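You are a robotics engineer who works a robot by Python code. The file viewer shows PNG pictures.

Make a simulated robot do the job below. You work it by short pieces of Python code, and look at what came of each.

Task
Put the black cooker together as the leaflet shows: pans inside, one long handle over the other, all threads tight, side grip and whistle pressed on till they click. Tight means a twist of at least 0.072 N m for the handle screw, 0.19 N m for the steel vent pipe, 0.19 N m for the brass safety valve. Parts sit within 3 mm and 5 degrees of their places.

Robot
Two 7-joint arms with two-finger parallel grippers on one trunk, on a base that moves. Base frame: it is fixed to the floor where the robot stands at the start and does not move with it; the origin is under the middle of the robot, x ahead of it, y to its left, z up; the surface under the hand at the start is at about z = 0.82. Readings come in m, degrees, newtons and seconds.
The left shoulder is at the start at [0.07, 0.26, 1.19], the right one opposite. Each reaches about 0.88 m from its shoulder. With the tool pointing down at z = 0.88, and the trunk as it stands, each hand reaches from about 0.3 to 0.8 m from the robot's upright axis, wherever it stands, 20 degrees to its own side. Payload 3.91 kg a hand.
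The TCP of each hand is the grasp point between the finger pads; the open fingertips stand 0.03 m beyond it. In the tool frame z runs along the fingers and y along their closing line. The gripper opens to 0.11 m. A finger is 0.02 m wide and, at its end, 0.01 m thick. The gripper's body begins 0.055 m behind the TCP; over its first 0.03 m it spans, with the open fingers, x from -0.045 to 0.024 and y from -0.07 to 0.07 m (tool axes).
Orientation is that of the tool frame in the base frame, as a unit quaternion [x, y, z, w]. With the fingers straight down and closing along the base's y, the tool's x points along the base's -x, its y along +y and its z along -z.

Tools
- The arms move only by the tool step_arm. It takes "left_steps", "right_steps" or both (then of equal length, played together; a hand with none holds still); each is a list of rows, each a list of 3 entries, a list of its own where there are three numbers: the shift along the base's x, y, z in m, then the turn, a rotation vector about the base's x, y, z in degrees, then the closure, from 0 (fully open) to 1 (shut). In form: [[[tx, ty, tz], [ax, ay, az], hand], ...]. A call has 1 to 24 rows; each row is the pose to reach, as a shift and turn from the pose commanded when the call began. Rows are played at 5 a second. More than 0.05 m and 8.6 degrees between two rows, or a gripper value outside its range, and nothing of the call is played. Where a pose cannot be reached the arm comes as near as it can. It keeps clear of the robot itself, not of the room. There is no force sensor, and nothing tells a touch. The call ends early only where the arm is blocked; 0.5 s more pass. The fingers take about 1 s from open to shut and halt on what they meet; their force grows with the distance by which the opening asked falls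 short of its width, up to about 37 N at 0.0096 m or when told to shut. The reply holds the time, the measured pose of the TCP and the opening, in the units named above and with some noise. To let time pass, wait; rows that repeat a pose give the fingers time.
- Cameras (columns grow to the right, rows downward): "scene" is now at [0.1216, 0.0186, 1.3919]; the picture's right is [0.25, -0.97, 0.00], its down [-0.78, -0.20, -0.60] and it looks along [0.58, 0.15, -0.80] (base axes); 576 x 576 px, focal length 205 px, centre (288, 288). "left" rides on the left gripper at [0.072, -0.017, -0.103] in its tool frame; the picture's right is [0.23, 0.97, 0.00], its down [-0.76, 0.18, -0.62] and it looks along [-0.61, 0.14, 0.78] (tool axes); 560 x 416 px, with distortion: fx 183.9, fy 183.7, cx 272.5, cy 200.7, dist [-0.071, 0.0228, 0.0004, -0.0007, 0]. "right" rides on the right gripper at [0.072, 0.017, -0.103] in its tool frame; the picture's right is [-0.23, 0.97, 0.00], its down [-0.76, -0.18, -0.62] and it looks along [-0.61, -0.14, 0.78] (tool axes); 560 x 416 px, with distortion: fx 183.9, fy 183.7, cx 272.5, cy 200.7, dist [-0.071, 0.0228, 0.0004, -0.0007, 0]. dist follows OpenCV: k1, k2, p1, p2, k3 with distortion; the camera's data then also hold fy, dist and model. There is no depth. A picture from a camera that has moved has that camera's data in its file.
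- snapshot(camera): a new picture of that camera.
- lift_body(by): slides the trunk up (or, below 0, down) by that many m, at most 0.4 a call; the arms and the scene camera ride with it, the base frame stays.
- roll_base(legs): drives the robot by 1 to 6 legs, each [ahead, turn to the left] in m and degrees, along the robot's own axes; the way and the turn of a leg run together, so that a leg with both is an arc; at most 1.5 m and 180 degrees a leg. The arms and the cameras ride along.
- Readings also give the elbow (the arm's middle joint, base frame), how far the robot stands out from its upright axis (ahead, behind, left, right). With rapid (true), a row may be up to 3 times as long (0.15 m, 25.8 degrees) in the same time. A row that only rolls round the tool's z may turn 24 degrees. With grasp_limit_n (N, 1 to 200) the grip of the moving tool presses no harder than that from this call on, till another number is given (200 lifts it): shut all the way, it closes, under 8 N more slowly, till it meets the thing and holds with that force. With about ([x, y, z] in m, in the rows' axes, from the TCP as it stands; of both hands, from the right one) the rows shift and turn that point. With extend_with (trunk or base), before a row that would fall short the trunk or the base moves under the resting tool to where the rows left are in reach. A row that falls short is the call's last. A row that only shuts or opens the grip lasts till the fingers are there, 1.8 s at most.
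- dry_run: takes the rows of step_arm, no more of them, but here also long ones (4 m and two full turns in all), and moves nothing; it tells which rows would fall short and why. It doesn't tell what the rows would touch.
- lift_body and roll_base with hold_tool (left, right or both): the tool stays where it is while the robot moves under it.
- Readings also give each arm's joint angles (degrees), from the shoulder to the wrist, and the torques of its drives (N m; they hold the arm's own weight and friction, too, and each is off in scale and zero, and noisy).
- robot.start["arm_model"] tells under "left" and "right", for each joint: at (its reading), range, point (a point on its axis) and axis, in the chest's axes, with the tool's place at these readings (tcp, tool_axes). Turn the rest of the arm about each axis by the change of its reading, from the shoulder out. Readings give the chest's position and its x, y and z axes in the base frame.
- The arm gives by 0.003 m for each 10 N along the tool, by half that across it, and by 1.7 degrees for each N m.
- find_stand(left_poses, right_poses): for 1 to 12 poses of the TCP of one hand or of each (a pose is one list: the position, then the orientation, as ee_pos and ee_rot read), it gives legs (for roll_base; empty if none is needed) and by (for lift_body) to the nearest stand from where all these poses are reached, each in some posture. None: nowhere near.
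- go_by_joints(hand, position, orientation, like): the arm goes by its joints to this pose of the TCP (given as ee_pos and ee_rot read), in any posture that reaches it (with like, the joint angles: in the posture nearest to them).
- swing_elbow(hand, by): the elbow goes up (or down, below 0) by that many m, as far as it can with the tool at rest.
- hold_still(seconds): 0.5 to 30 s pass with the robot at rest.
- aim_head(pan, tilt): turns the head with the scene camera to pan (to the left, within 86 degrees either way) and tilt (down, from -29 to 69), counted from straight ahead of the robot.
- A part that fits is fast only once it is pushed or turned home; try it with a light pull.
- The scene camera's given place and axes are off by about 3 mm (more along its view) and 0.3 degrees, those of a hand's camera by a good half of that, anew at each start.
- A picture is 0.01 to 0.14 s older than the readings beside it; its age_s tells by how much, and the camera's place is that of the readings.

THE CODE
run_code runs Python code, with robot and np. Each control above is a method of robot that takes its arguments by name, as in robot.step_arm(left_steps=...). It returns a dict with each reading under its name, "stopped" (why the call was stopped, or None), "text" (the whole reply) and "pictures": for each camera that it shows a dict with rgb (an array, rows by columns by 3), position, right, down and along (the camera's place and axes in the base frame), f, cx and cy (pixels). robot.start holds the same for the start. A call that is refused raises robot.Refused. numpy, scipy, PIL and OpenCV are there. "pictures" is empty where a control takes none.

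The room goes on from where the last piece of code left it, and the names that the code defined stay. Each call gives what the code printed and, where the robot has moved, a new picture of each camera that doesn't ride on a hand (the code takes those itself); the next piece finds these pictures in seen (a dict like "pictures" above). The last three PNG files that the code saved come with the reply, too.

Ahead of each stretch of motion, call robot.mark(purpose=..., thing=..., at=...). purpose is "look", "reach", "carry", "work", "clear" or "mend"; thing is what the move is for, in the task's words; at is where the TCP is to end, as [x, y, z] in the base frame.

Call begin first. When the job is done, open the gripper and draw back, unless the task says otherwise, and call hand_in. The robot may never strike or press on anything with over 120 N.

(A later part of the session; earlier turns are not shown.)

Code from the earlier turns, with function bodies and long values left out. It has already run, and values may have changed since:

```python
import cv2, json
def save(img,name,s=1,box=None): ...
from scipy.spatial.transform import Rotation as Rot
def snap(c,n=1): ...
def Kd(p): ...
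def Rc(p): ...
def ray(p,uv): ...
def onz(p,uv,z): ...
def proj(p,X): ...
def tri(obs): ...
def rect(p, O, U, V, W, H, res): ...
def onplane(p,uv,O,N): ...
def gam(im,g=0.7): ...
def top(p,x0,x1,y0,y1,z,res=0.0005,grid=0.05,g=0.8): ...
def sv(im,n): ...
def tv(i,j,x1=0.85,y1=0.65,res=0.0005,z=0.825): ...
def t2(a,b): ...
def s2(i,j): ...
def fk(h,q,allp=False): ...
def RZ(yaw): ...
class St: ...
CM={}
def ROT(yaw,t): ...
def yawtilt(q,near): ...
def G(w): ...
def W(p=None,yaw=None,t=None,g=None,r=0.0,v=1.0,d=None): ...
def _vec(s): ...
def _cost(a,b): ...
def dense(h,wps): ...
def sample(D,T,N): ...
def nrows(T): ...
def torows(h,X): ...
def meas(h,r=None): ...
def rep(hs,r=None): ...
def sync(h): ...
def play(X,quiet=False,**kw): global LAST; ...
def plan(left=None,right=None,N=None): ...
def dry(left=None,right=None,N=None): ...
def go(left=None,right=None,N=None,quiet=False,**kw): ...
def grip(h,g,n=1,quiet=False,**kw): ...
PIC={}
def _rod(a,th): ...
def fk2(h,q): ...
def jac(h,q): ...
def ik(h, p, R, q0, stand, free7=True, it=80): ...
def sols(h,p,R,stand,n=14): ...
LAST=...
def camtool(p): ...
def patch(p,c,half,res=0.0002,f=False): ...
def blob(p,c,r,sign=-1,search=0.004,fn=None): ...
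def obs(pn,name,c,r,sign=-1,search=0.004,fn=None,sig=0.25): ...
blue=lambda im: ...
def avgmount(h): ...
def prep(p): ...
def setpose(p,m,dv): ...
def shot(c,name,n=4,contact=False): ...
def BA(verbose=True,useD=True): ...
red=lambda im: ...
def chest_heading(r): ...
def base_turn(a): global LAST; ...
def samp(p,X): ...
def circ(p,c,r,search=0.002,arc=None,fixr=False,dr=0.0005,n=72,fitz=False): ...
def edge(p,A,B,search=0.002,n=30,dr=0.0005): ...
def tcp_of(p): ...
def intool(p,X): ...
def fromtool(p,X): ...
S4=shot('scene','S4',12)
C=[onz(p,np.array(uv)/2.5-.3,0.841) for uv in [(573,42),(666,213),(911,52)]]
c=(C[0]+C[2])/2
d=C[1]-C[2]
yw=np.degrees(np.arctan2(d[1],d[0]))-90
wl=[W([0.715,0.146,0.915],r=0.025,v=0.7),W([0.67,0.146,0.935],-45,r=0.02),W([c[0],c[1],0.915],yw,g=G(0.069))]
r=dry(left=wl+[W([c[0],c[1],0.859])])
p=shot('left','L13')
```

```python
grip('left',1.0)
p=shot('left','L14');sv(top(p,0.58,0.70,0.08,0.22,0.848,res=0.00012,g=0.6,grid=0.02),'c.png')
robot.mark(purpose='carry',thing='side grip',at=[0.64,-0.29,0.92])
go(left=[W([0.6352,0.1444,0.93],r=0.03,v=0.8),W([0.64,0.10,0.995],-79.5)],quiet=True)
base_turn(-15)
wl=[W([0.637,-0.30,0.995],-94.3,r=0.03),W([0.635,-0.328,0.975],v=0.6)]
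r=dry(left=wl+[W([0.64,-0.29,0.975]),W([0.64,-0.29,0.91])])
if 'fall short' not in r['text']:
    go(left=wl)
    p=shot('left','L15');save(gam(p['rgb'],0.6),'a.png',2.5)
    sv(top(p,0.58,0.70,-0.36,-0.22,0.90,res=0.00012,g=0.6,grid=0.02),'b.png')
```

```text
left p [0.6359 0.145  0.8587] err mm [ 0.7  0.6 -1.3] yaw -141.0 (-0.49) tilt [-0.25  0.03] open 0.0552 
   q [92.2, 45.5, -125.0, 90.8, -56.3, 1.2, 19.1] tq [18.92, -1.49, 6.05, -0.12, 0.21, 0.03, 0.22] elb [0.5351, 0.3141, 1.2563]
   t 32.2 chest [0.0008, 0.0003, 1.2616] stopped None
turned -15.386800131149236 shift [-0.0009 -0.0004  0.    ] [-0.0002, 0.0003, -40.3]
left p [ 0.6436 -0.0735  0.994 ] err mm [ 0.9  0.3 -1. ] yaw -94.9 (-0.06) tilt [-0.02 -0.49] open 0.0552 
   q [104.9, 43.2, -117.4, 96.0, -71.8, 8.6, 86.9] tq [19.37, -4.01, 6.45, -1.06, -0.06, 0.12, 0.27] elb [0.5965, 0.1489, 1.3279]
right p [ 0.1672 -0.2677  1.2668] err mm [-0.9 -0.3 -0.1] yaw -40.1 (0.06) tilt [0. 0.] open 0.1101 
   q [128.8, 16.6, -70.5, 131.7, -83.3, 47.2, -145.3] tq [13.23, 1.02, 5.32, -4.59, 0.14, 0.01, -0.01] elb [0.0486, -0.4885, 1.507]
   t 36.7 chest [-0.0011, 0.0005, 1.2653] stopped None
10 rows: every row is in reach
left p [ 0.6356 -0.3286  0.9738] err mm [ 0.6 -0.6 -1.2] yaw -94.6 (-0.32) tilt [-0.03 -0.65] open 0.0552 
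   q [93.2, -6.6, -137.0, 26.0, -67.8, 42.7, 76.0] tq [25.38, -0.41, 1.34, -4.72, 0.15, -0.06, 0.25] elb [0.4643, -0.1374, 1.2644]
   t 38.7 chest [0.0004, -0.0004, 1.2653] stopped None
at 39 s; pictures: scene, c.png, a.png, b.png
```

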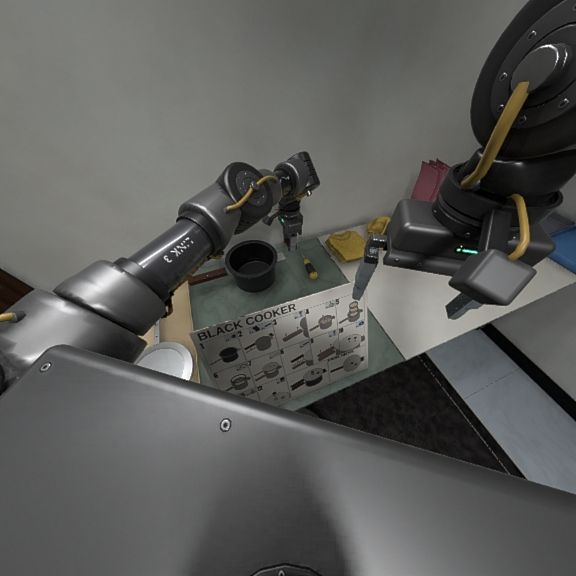

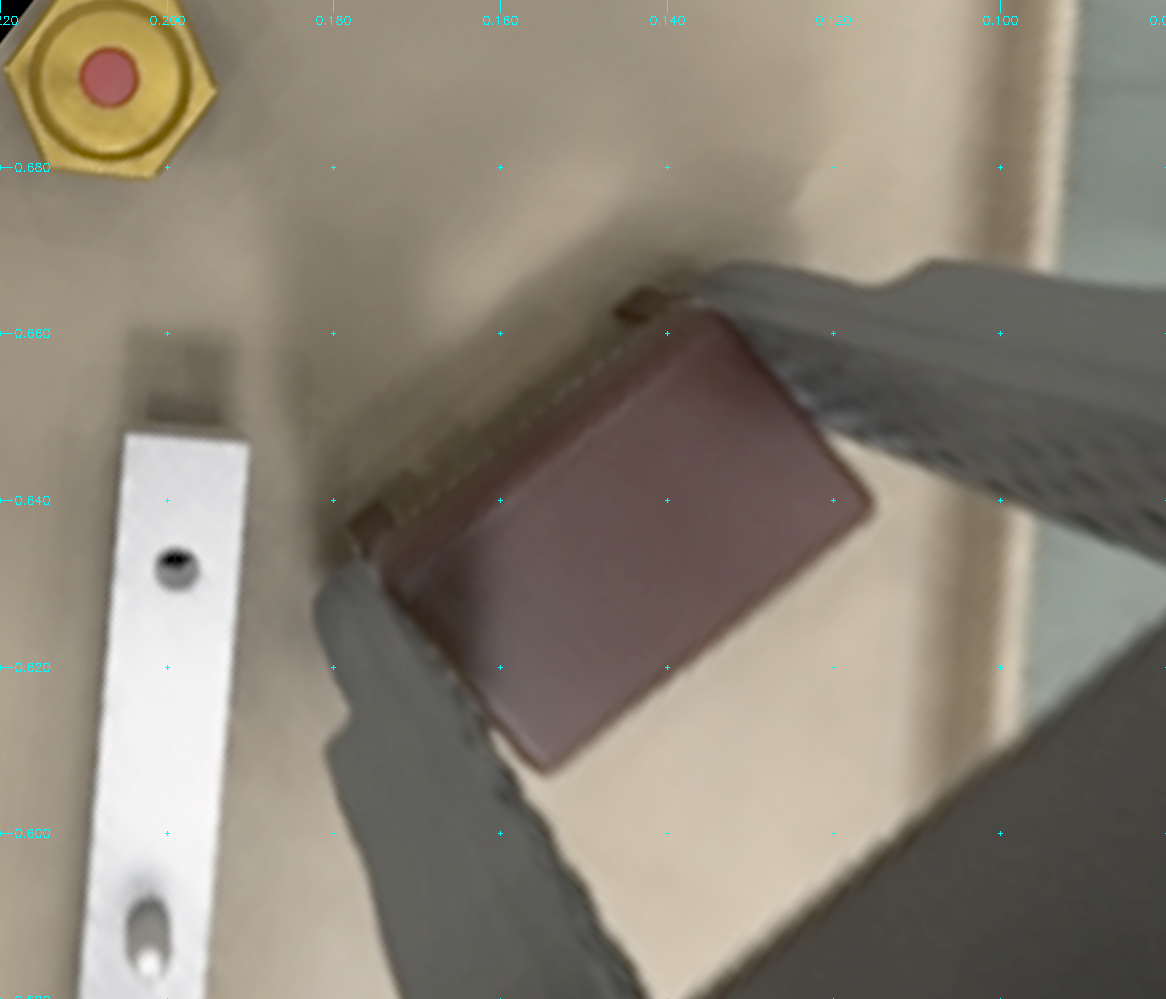

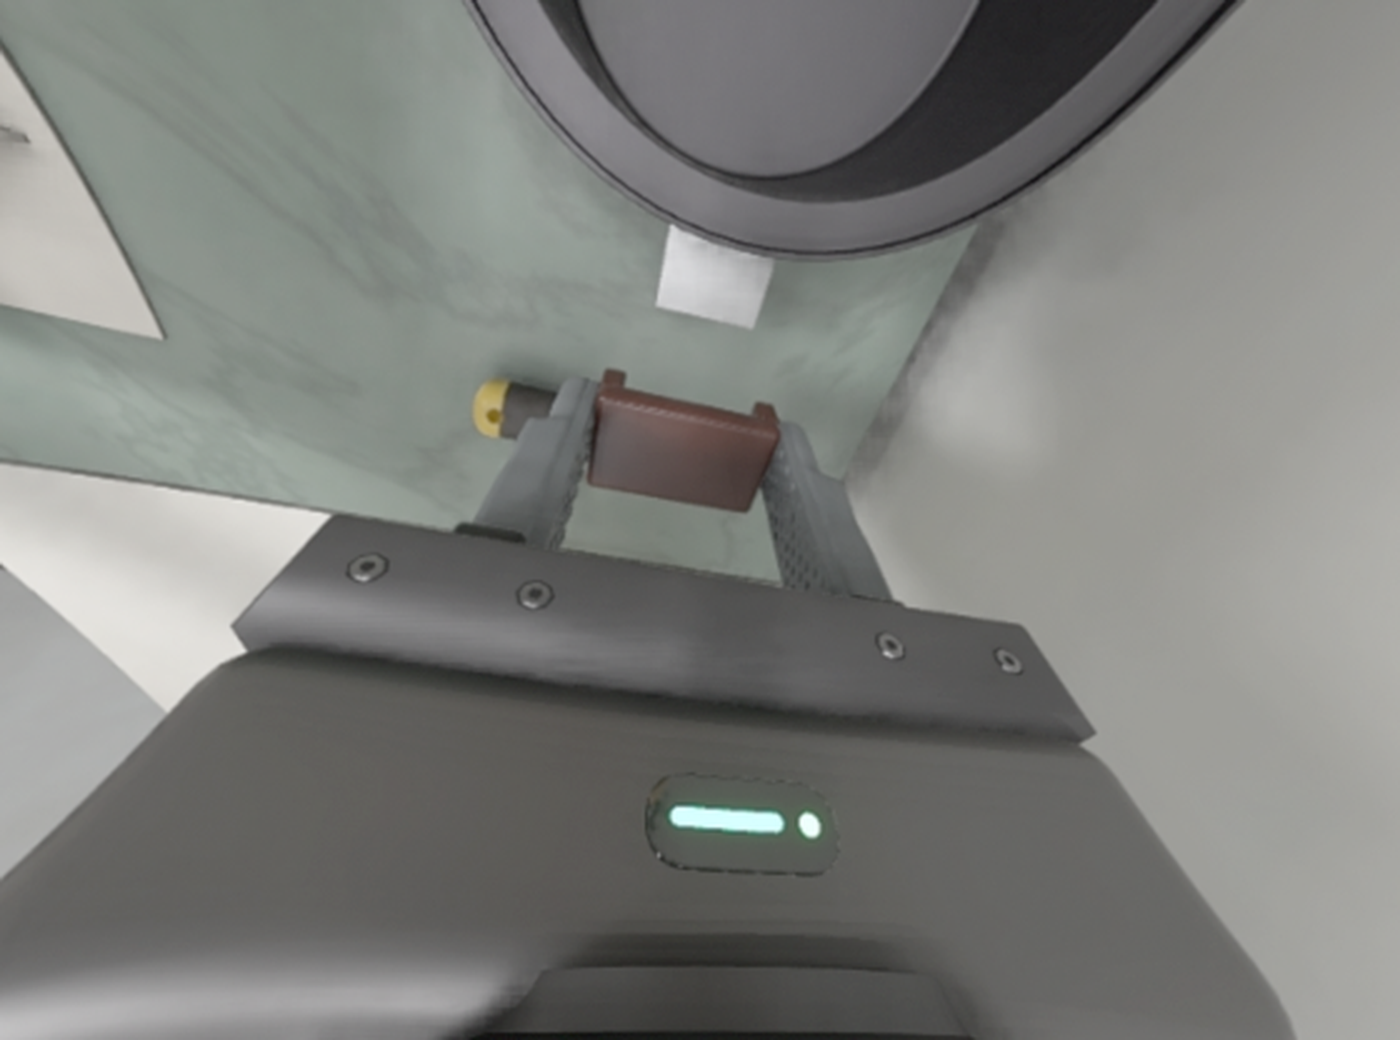

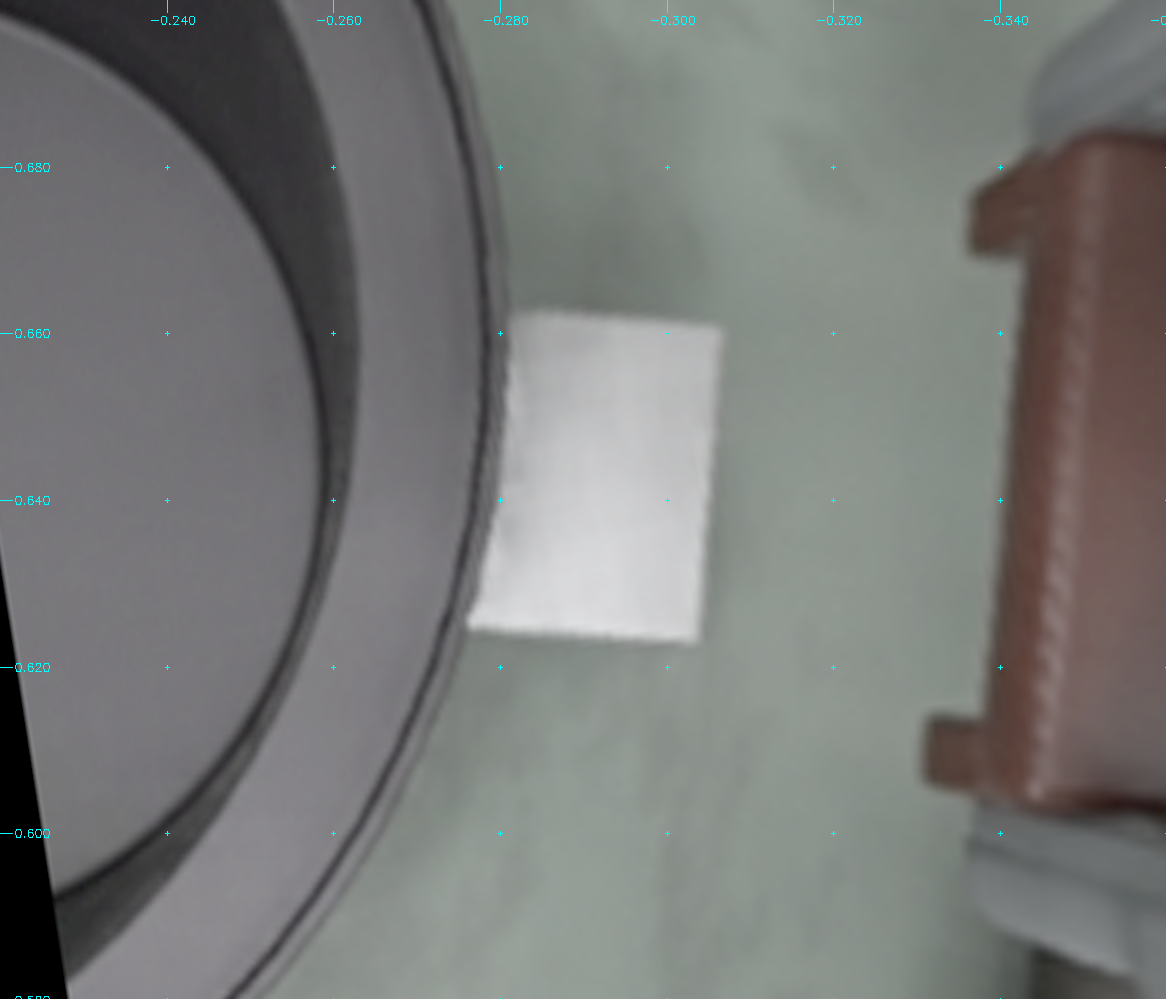

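```python
p=PIC['L15']
def toolview(p,zt,half=0.04,res=0.0001,g=0.6,cx=0,cy=0,grid=0.005):
    R=(Rot.from_rotvec(p['dv'][3:])*p['Rt']);n=int(2*half/res)
    im=gam(rect(p,fromtool(p,[cx+half,cy-half,zt]),R.apply([0,1,0]),R.apply([-1,0,0]),n,n,res),g).copy()
    for a in np.arange(-0.1,0.1001,grid):
        j=int(round((cx+half-a)/res));i=int(round((a-cy+half)/res))
        cv2.putText(im,'%d'%round(a*1e3),(0,j+4),0,0.4,(0,255,255),1);cv2.putText(im,'%d'%round(a*1e3),(i-8,12),0,0.4,(0,255,255),1)
        for b in np.arange(-0.1,0.1001,grid): cv2.drawMarker(im,(int(round((b-cy+half)/res)),j),(0,255,255),cv2.MARKER_CROSS,7 if abs(a)+abs(b)<1e-6 else 3,1)
    return im
sv(np.hstack([toolview(p,0.0337),toolview(p,0.016)]),'a.png')
S5=shot('scene','S5',12)
sv(np.hstack([top(PIC[n],0.59,0.69,-0.33,-0.25,0.90,res=0.0002,g=0.8,grid=0.01) for n in ['S0','S1','S3']]),'b.png')
for z in [0.925,0.93,0.935,0.94]:
    print(z,circ(PIC['S3'],(0.648,-0.178,z),0.097,search=0.008,dr=0.002,n=90),circ(p,(0.651,-0.178,z),0.098,search=0.004,arc=[(-130,-50)]))
print(edge(p,(0.6627,-0.284,0.9),(0.661,-0.304,0.9)),edge(p,(0.6245,-0.28,0.9),(0.623,-0.302,0.9)),edge(p,(0.659,-0.3065,0.9),(0.625,-0.3037,0.9)))
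```

```text
0.925 (array([ 0.6595, -0.1811,  0.925 ]), np.float64(0.0975428264554668), np.float64(3.5167067454444774)) (array([ 0.6533, -0.1761,  0.925 ]), np.float64(0.09821669152260645), np.float64(3.847090068138221))
0.93 (array([ 0.6545, -0.1797,  0.93  ]), np.float64(0.09663877603700498), np.float64(3.529269859672569)) (array([ 0.6523, -0.1787,  0.93  ]), np.float64(0.09504079520104686), np.float64(3.8746690010321365))
0.935 (array([ 0.6495, -0.1784,  0.935 ]), np.float64(0.09574138105999418), np.float64(3.541939377723112)) (array([ 0.6514, -0.1746,  0.935 ]), np.float64(0.09821166253073074), np.float64(3.435820884113736))
0.94 (array([ 0.6445, -0.177 ,  0.94  ]), np.float64(0.09483841437719931), np.float64(3.55471011856218)) (array([ 0.6507, -0.1768,  0.94  ]), np.float64(0.09536968347237486), np.float64(3.4784003672890034))
(array([ 0.6627, -0.284 ,  0.9   ]), array([ 0.6611, -0.304 ,  0.9   ]), np.float64(-94.82777878797316)) (array([ 0.6244, -0.28  ,  0.9   ]), array([ 0.6232, -0.302 ,  0.9   ]), np.float64(-93.18292678184123)) (array([ 0.659 , -0.3063,  0.9   ]), array([ 0.625 , -0.3038,  0.9   ]), np.float64(175.7764256349496))
at 39 s; pictures: a.png, b.png
```

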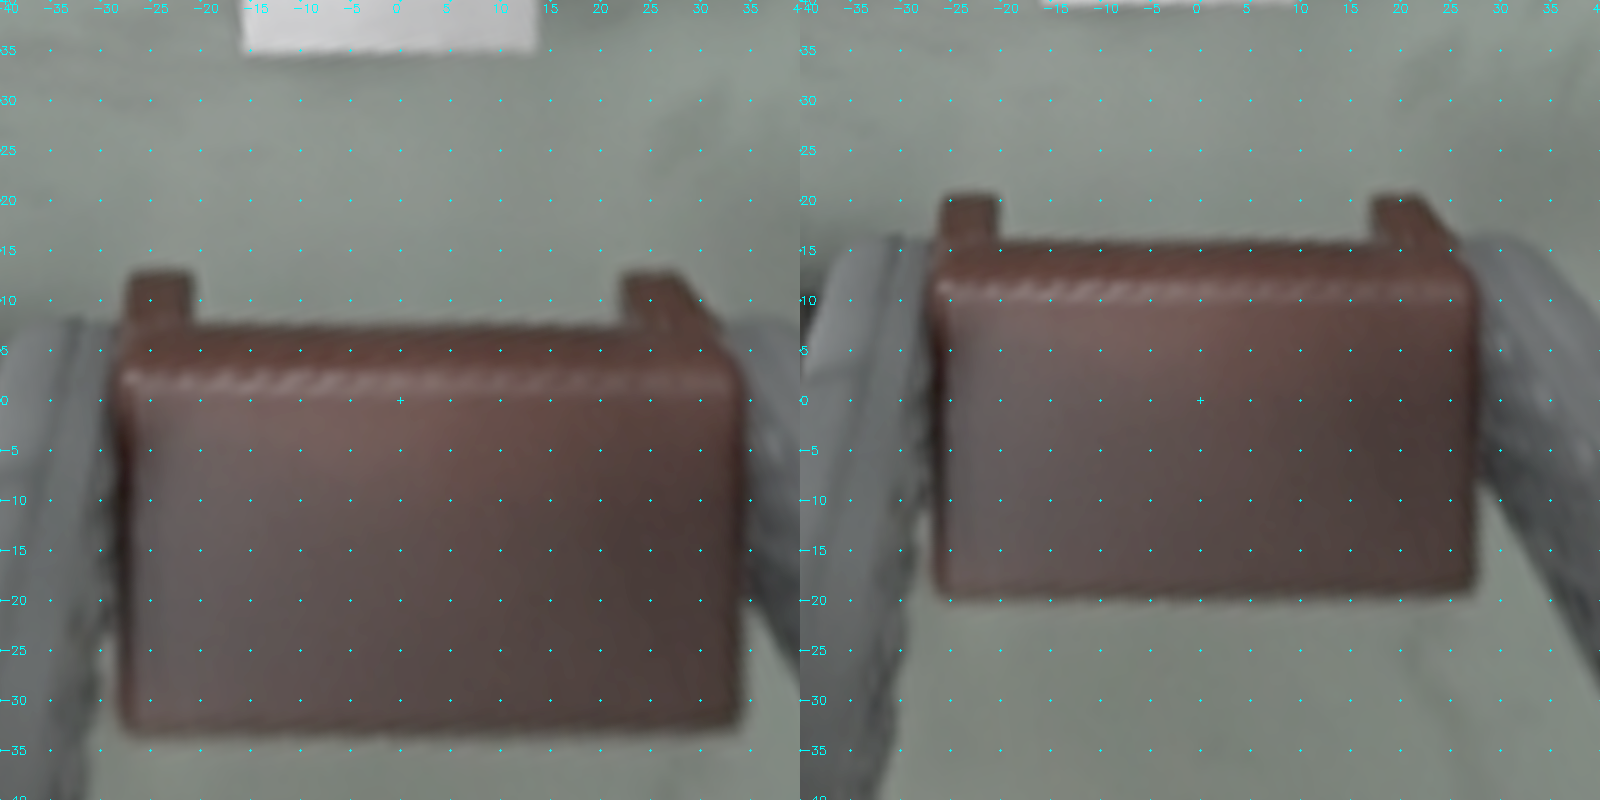

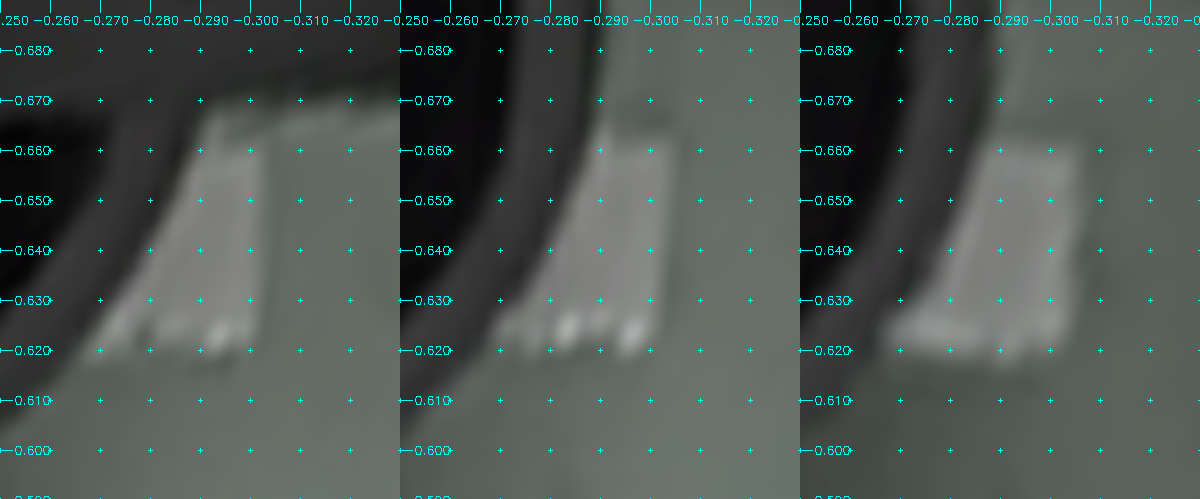

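```python
p=PIC['L15'];off=CM['left']['p']-tcp_of(p);print(off)
tg=np.array([0.6422,-0.2936,0])+off
def force(h,r1,r0):
    q=np.array(r1[h+'_joint angles']);J=jac(h,q);dt=np.array(r1[h+'_joint torques'])-np.array(r0[h+'_joint torques'])
    F=np.linalg.lstsq(J[:3,:6].T,dt[:6],rcond=None)[0];return Rot.from_euler('z',chest_heading(r1),degrees=True).apply(F)
go(left=[W([tg[0],tg[1],0.968],-94.2,t=[0,0.45,0],r=0.012,v=0.5),W([tg[0],tg[1],0.937],v=0.25)]);r0=LAST
p=shot('left','L16');S6=shot('scene','S6',8)
robot.mark(purpose='work',thing='side grip',at=[float(tg[0]),float(tg[1]),0.921])
go(left=[W([tg[0],tg[1],0.922],v=0.08)]);print('F',force('left',LAST,r0))
p=shot('left','L17',contact=True);S7=shot('scene','S7',8)
save(np.hstack([gam(PIC[n]['rgb'],0.6)[60:240,170:400] for n in ['L16','L17']]),'a.png',3.3)
save(np.hstack([gam(PIC[n]['rgb'],0.6)[215:305,180:320] for n in ['S6','S7']]),'b.png',5.5)
```

```text
[-0.0006  0.0005  0.0012]
left p [ 0.6432 -0.2921  0.9359] err mm [ 1.6  1.  -1.1] yaw -94.5 (-0.34) tilt [-0.16  0.17] open 0.0552 
   q [90.9, 3.2, -121.9, 37.3, -69.9, 25.6, 74.3] tq [26.02, -1.07, 3.04, -2.27, 0.14, 0.07, 0.29] elb [0.5079, -0.0959, 1.253]
   t 40.2 chest [0.0007, -0.0003, 1.2653] stopped None
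left p [ 0.6431 -0.2947  0.9229] err mm [ 1.5 -1.6  0.9] yaw -94.5 (-0.34) tilt [-0.24  0.09] open 0.0552 
   q [89.3, 2.4, -122.7, 35.4, -68.7, 25.9, 73.9] tq [25.92, -0.76, 3.07, -2.29, 0.01, -0.01, 0.37] elb [0.5053, -0.1007, 1.2433]
   t 41.6 chest [0.0005, -0.0004, 1.2653] stopped None
F [0.0682 0.4739 0.0179]
at 42 s; pictures: scene, a.png, b.png
```

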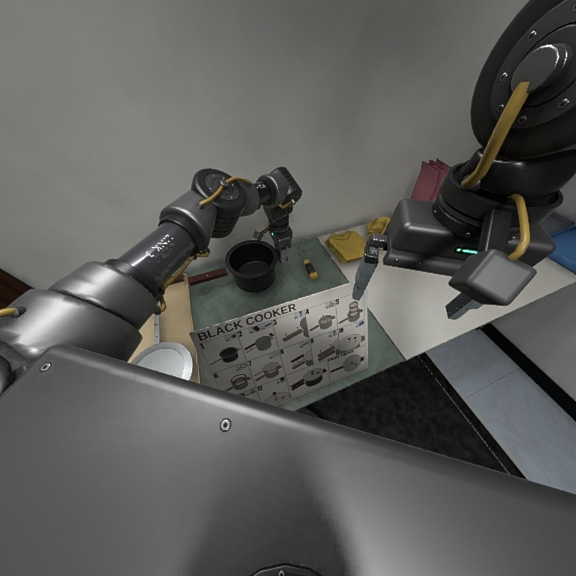

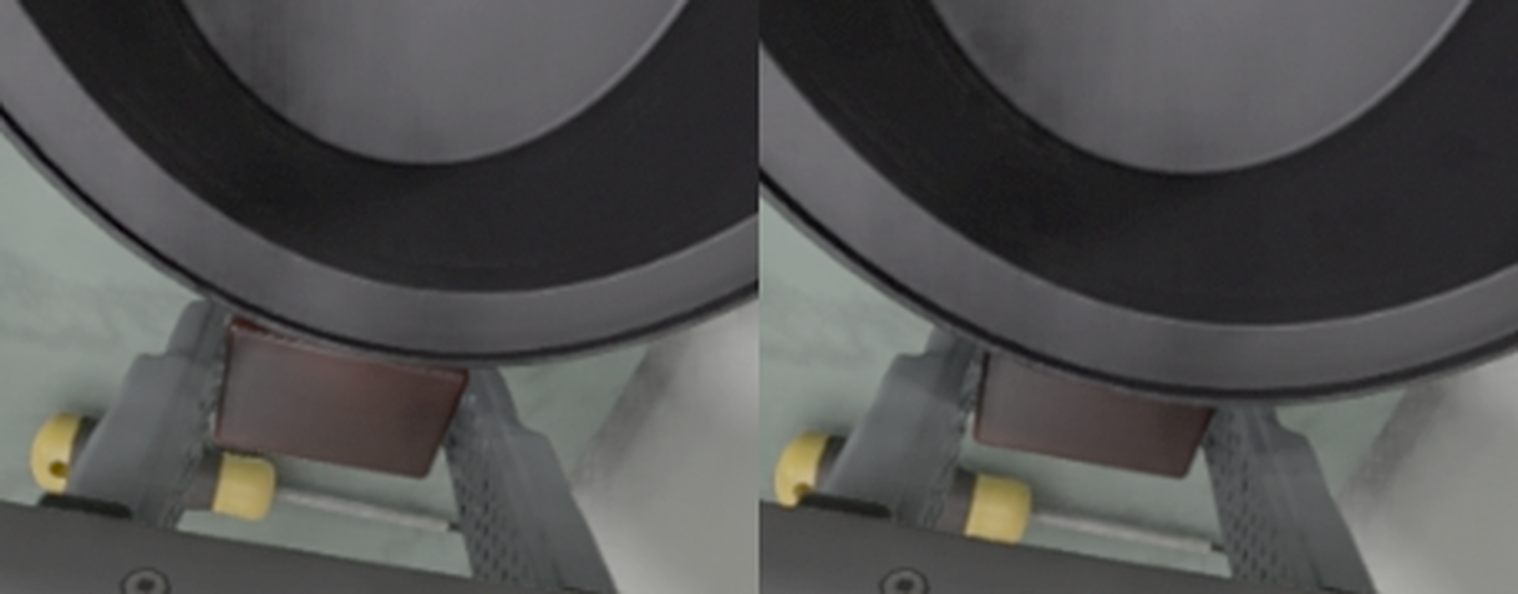

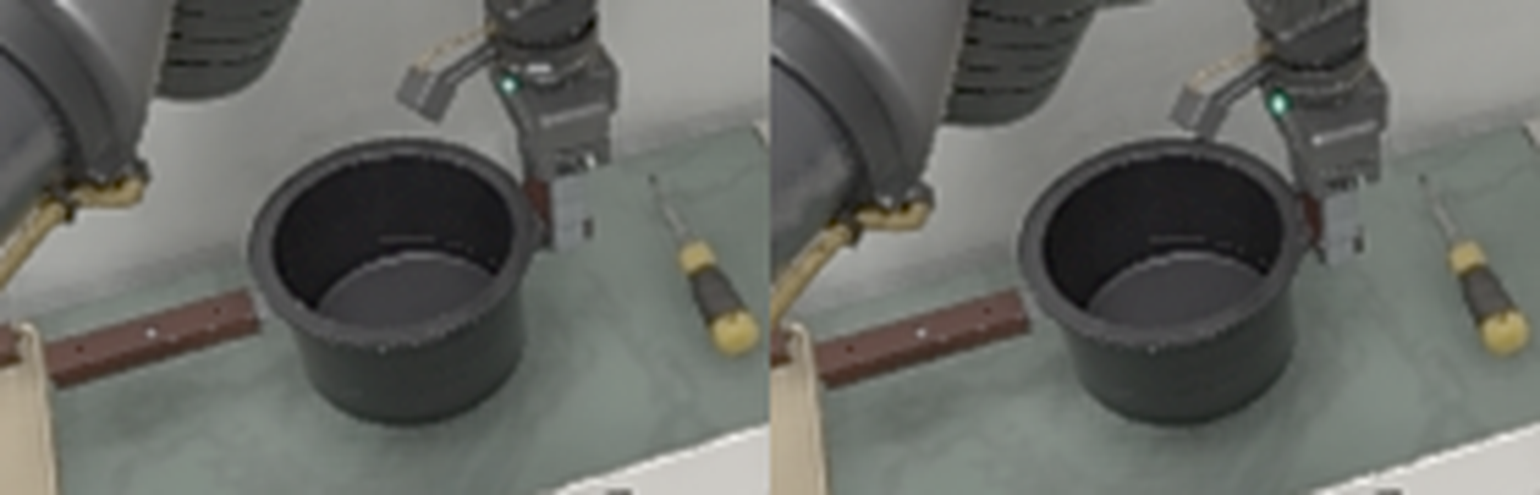

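```python
r0=LAST
go(left=[W([tg[0],tg[1],0.918],v=0.05)]);print('F',force('left',LAST,r0))
p=shot('left','L18',contact=True);S8=shot('scene','S8',8)
save(np.hstack([gam(PIC[n]['rgb'],0.6)[60:240,170:400] for n in ['L17','L18']]),'a.png',3.3)
save(np.hstack([gam(PIC[n]['rgb'],0.6)[215:305,180:320] for n in ['S7','S8']]),'b.png',5.5)
```

```text
left p [ 0.6439 -0.2935  0.921 ] err mm [ 2.3 -0.4  3. ] yaw -94.5 (-0.26) tilt [-0.25 -0.07] open 0.0552 
   q [89.0, 2.1, -123.0, 34.8, -68.5, 26.0, 73.8] tq [22.43, -1.22, 2.02, -2.44, 0.39, 0.21, 0.14] elb [0.5044, -0.1012, 1.2454]
   t 42.3 chest [-0.0009, 0.0005, 1.2651] stopped None
F [ 1.5922 -1.8017 -7.0029]
at 42 s; pictures: scene, a.png, b.png
```

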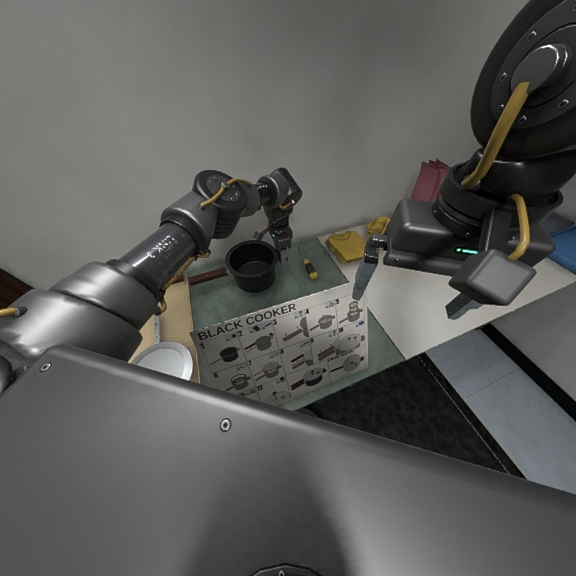

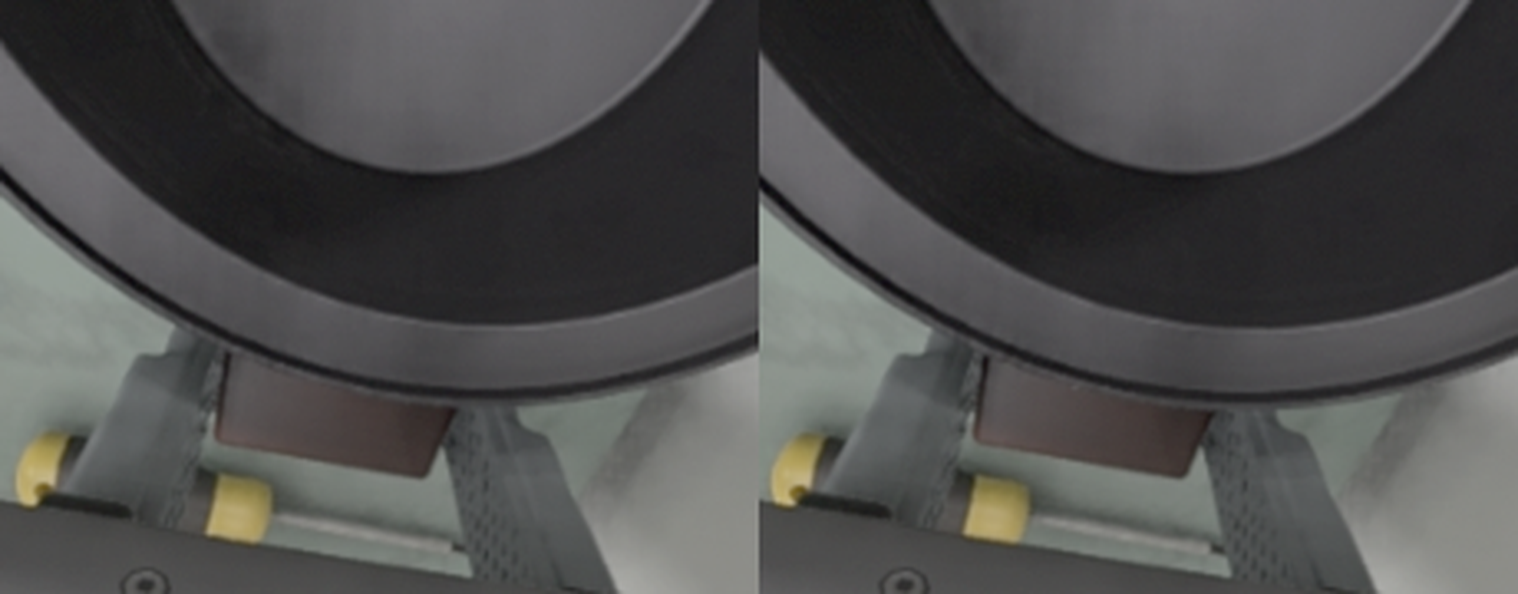

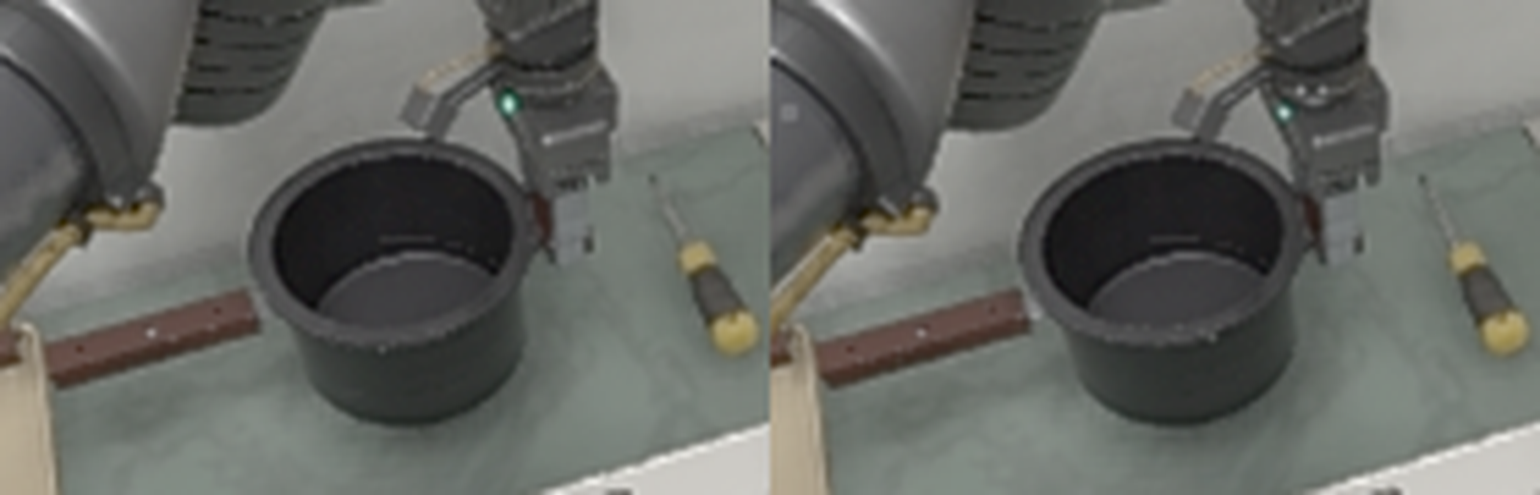

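```python
go(left=[W([tg[0],tg[1],0.914],v=0.05)]);print('F',force('left',LAST,r0))
p=shot('left','L19',contact=True);S9=shot('scene','S9',8)
def shift(a,b,box):
    x0,y0,x1,y1=box;A=cv2.GaussianBlur(a['rgbf'].mean(2)[y0:y1,x0:x1].astype(np.float32),(0,0),0.7);B=cv2.GaussianBlur(b['rgbf'].mean(2)[y0:y1,x0:x1].astype(np.float32),(0,0),0.7)
    M=np.eye(2,3,dtype=np.float32);cc,M=cv2.findTransformECC(A,B,M,cv2.MOTION_TRANSLATION,(3,100,1e-6),None,1);return np.round(M[:,2],2)
for n in ['L18','L19']: print(n,'rim',shift(PIC['L17'],PIC[n],(200,100,380,163)),'driver',shift(PIC['L17'],PIC[n],(228,203,280,224)),'grip',shift(PIC['L17'],PIC[n],(232,180,305,203)))
for n in ['S8','S9']: print(n,'handle',shift(PIC['S7'],PIC[n],(195,268,228,285)))
save(np.hstack([gam(PIC[n]['rgb'],0.6)[215:305,180:320] for n in ['S7','S9']]),'b.png',5.5)
```

```text
left p [ 0.6439 -0.2934  0.9209] err mm [ 2.3 -0.3  6.9] yaw -94.5 (-0.26) tilt [-0.25 -0.23] open 0.0552 
   q [88.9, 2.0, -123.1, 34.5, -68.5, 26.1, 73.7] tq [17.24, -1.8, 1.51, -1.28, -0.06, 0.44, 0.17] elb [0.5015, -0.1001, 1.2415]
   t 42.9 chest [-0.0023, 0.0002, 1.2639] stopped None
F [ -0.0707  -1.0767 -14.4225]
L18 rim [-0.86  0.68] driver [-0.52  0.37] grip [-0.06  0.04]
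L19 rim [-1.18  0.8 ] driver [-0.75  0.45] grip [-0.05  0.06]
S8 handle [-0.01  0.01]
S9 handle [-0.05  0.02]
at 43 s; pictures: scene, b.png
```

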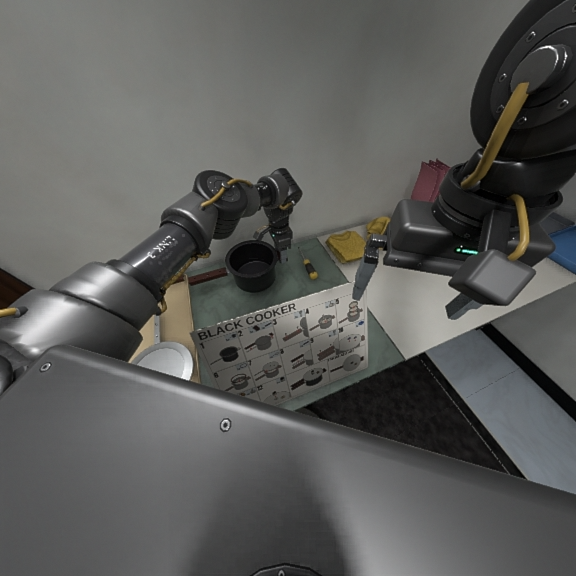

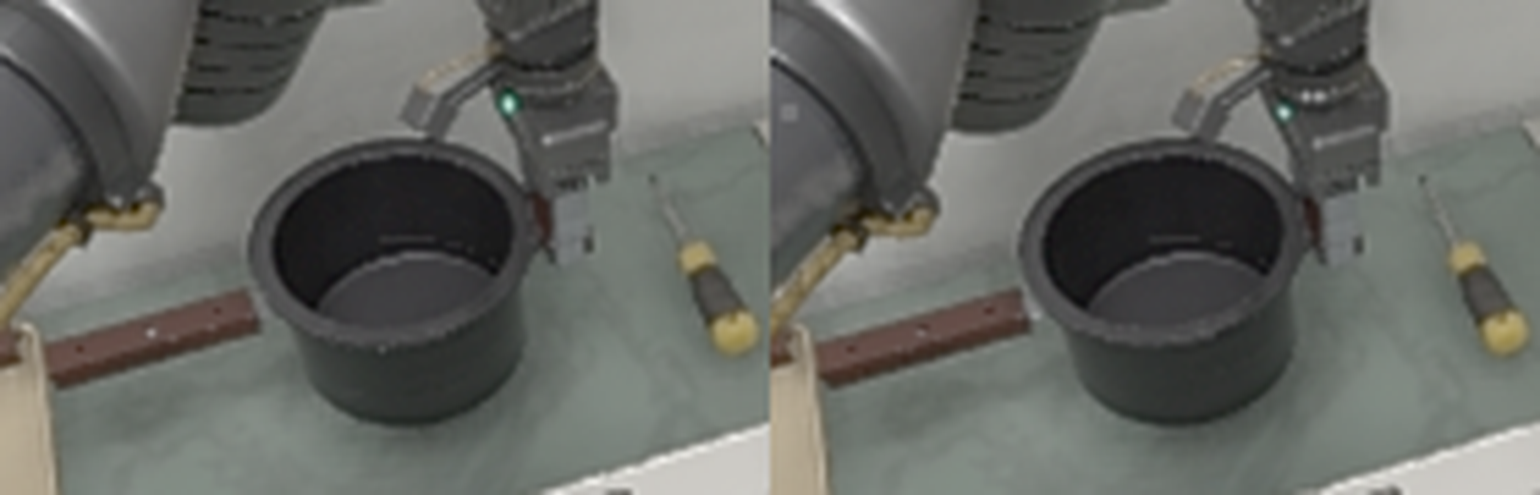

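```python
go(left=[W([tg[0],tg[1],0.9245],v=0.08)]);print('F',force('left',LAST,r0))
p=shot('left','L20',contact=True);S10=shot('scene','S10',8)
for n in ['L20']: print(n,'rim',shift(PIC['L17'],PIC[n],(200,100,380,163)),'driver',shift(PIC['L17'],PIC[n],(228,203,280,224)),'grip',shift(PIC['L17'],PIC[n],(232,180,305,203)))
for n in ['S10']: print(n,'handle',shift(PIC['S7'],PIC[n],(195,268,228,285)))
```

```text
left p [ 0.6439 -0.2934  0.9211] err mm [ 2.3 -0.3 -3.4] yaw -94.5 (-0.26) tilt [-0.17 -0.16] open 0.0552 
   q [89.3, 2.7, -122.0, 36.0, -68.8, 24.9, 74.1] tq [28.57, -1.36, 4.01, -3.31, 0.07, 0.3, 0.23] elb [0.5065, -0.0976, 1.2423]
   t 43.8 chest [0.0004, -0.0005, 1.2644] stopped None
F [-0.0886 -1.1467  4.1973]
L20 rim [-1.1   0.74] driver [-0.7   0.55] grip [-0.06  0.07]
S10 handle [-0.04 -0.01]
at 44 s; pictures: scene
```

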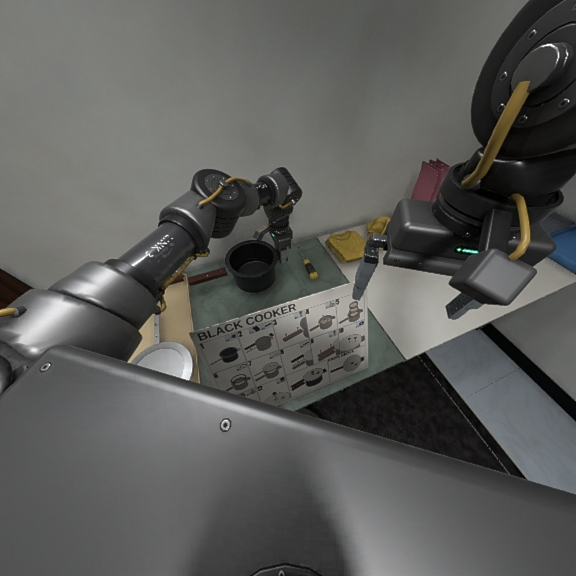

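```python
def sideview(p,xt,y0=-0.06,y1=0.06,z0=-0.04,z1=0.045,res=0.0001,g=0.6,grid=0.005):
    R=(Rot.from_rotvec(p['dv'][3:])*p['Rt'])
    im=gam(rect(p,fromtool(p,[xt,y0,z0]),R.apply([0,1,0]),R.apply([0,0,1]),int((y1-y0)/res),int((z1-z0)/res),res),g).copy()
    for a in np.arange(-0.1,0.1001,grid):
        j=int(round((a-z0)/res));i=int(round((a-y0)/res))
        cv2.putText(im,'%d'%round(a*1e3),(0,j+4),0,0.4,(0,255,255),1);cv2.putText(im,'%d'%round(a*1e3),(i-8,12),0,0.4,(0,255,255),1)
        for b in np.arange(-0.1,0.1001,grid): cv2.drawMarker(im,(int(round((b-y0)/res)),j),(0,255,255),cv2.MARKER_CROSS,3,1)
    return im
sv(sideview(PIC['L2'],0.01),'a.png')
sv(np.hstack([top(PIC[n],0.67,0.78,0.215,0.26,0.844,res=0.00012,g=0.8,grid=0.01) for n in ['L2','L9','L11','L13']]),'b.png')
```

```text
at 44 s; pictures: a.png, b.png
```

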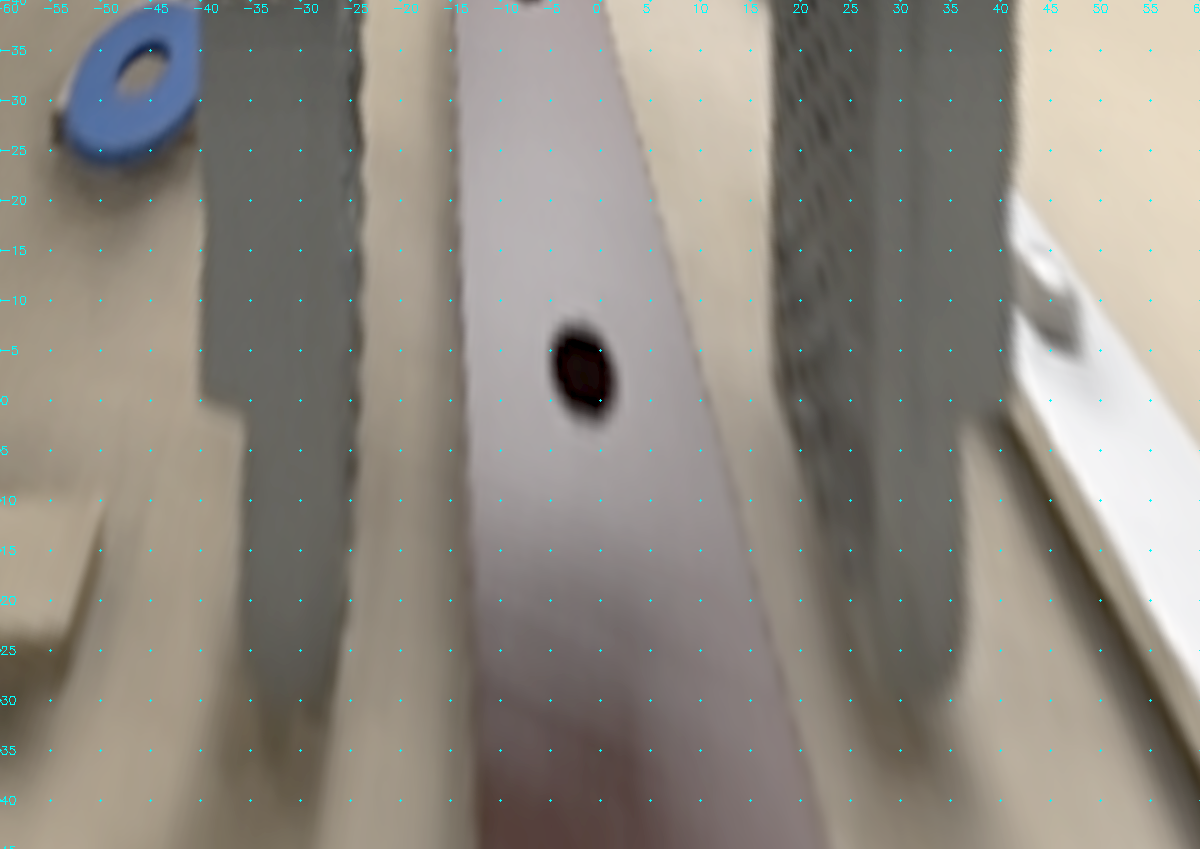

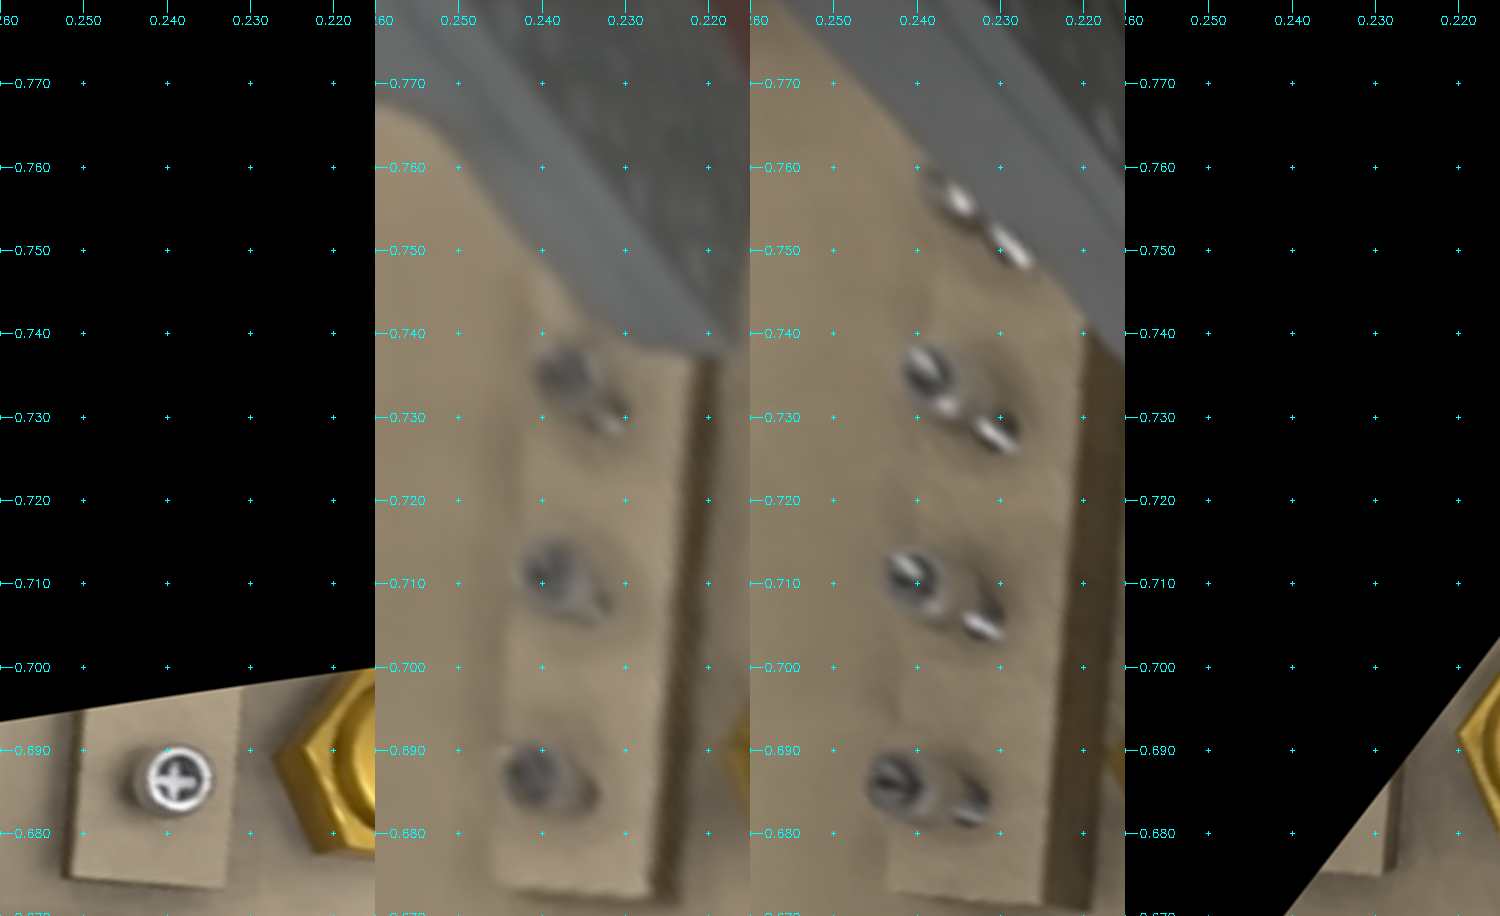

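```python
robot.mark(purpose='clear',thing='side grip',at=[0.64,-0.1,1.0])
go(left=[W([tg[0]+0.001,tg[1],0.9215],g=G(0.072))],N=2,quiet=True)
go(left=[W([tg[0],tg[1],0.995],t=[0,0.2,0],r=0.03,v=0.8),W([0.655,-0.06,1.0],-70,t=[0,0,0],g=G(0.018))],quiet=True)
robot.mark(purpose='reach',thing='handle screw',at=[0.6865,0.2395,0.872])
base_turn(15)
wl=[W([0.684,0.2395,0.93],-4.4,r=0.03),W([0.6865,0.2395,0.892],v=0.6)]
r=dry(left=wl)
if 'fall short' not in r['text']:
    go(left=wl)
    p=shot('left','L21');save(gam(p['rgb'],0.8),'a.png',2.5)
    sv(top(p,0.66,0.78,0.19,0.28,0.8473,res=0.00012,g=0.8,grid=0.01),'b.png')
    S11=shot('scene','S11',8);save(gam(S11['rgb'],0.6),'c.png',7,(200,210,360,310))
```

```text
turned 14.986547320150038 shift [ 0.0003 -0.0015  0.    ] [0.0003, -0.0004, -25.0]
left p [0.6494 0.1114 0.9997] err mm [ 0.9  1.5 -0.3] yaw -55.3 (-0.27) tilt [ 0.3  -0.16] open 0.0182 
   q [104.9, 44.9, -116.6, 94.2, -73.4, 9.2, 108.3] tq [19.1, -4.13, 6.53, -1.48, -0.11, 0.12, 0.21] elb [0.5359, 0.3095, 1.3251]
right p [ 0.231  -0.2178  1.2675] err mm [-0.9 -1.5  0.6] yaw -25.2 (0.02) tilt [0.02 0.11] open 0.1101 
   q [128.7, 16.6, -70.5, 131.8, -83.3, 47.1, -145.2] tq [13.06, 0.47, 5.62, -4.88, 0.28, -0.03, -0.05] elb [0.1726, -0.4604, 1.5068]
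   t 48.9 chest [0.0011, -0.0018, 1.2671] stopped None
9 rows: every row is in reach
left p [0.6877 0.2424 0.8909] err mm [ 1.2  2.9 -1.1] yaw -4.4 (0.04) tilt [0.01 0.23] open 0.0182 
   q [91.2, 55.3, -117.0, 78.7, -64.7, 5.7, 135.4] tq [17.05, -0.64, 6.39, -0.01, 0.1, 0.05, 0.24] elb [0.518, 0.3723, 1.2548]
   t 51.0 chest [0.0002, -0.0001, 1.2641] stopped None
at 51 s; pictures: scene, a.png, b.png, c.png
```

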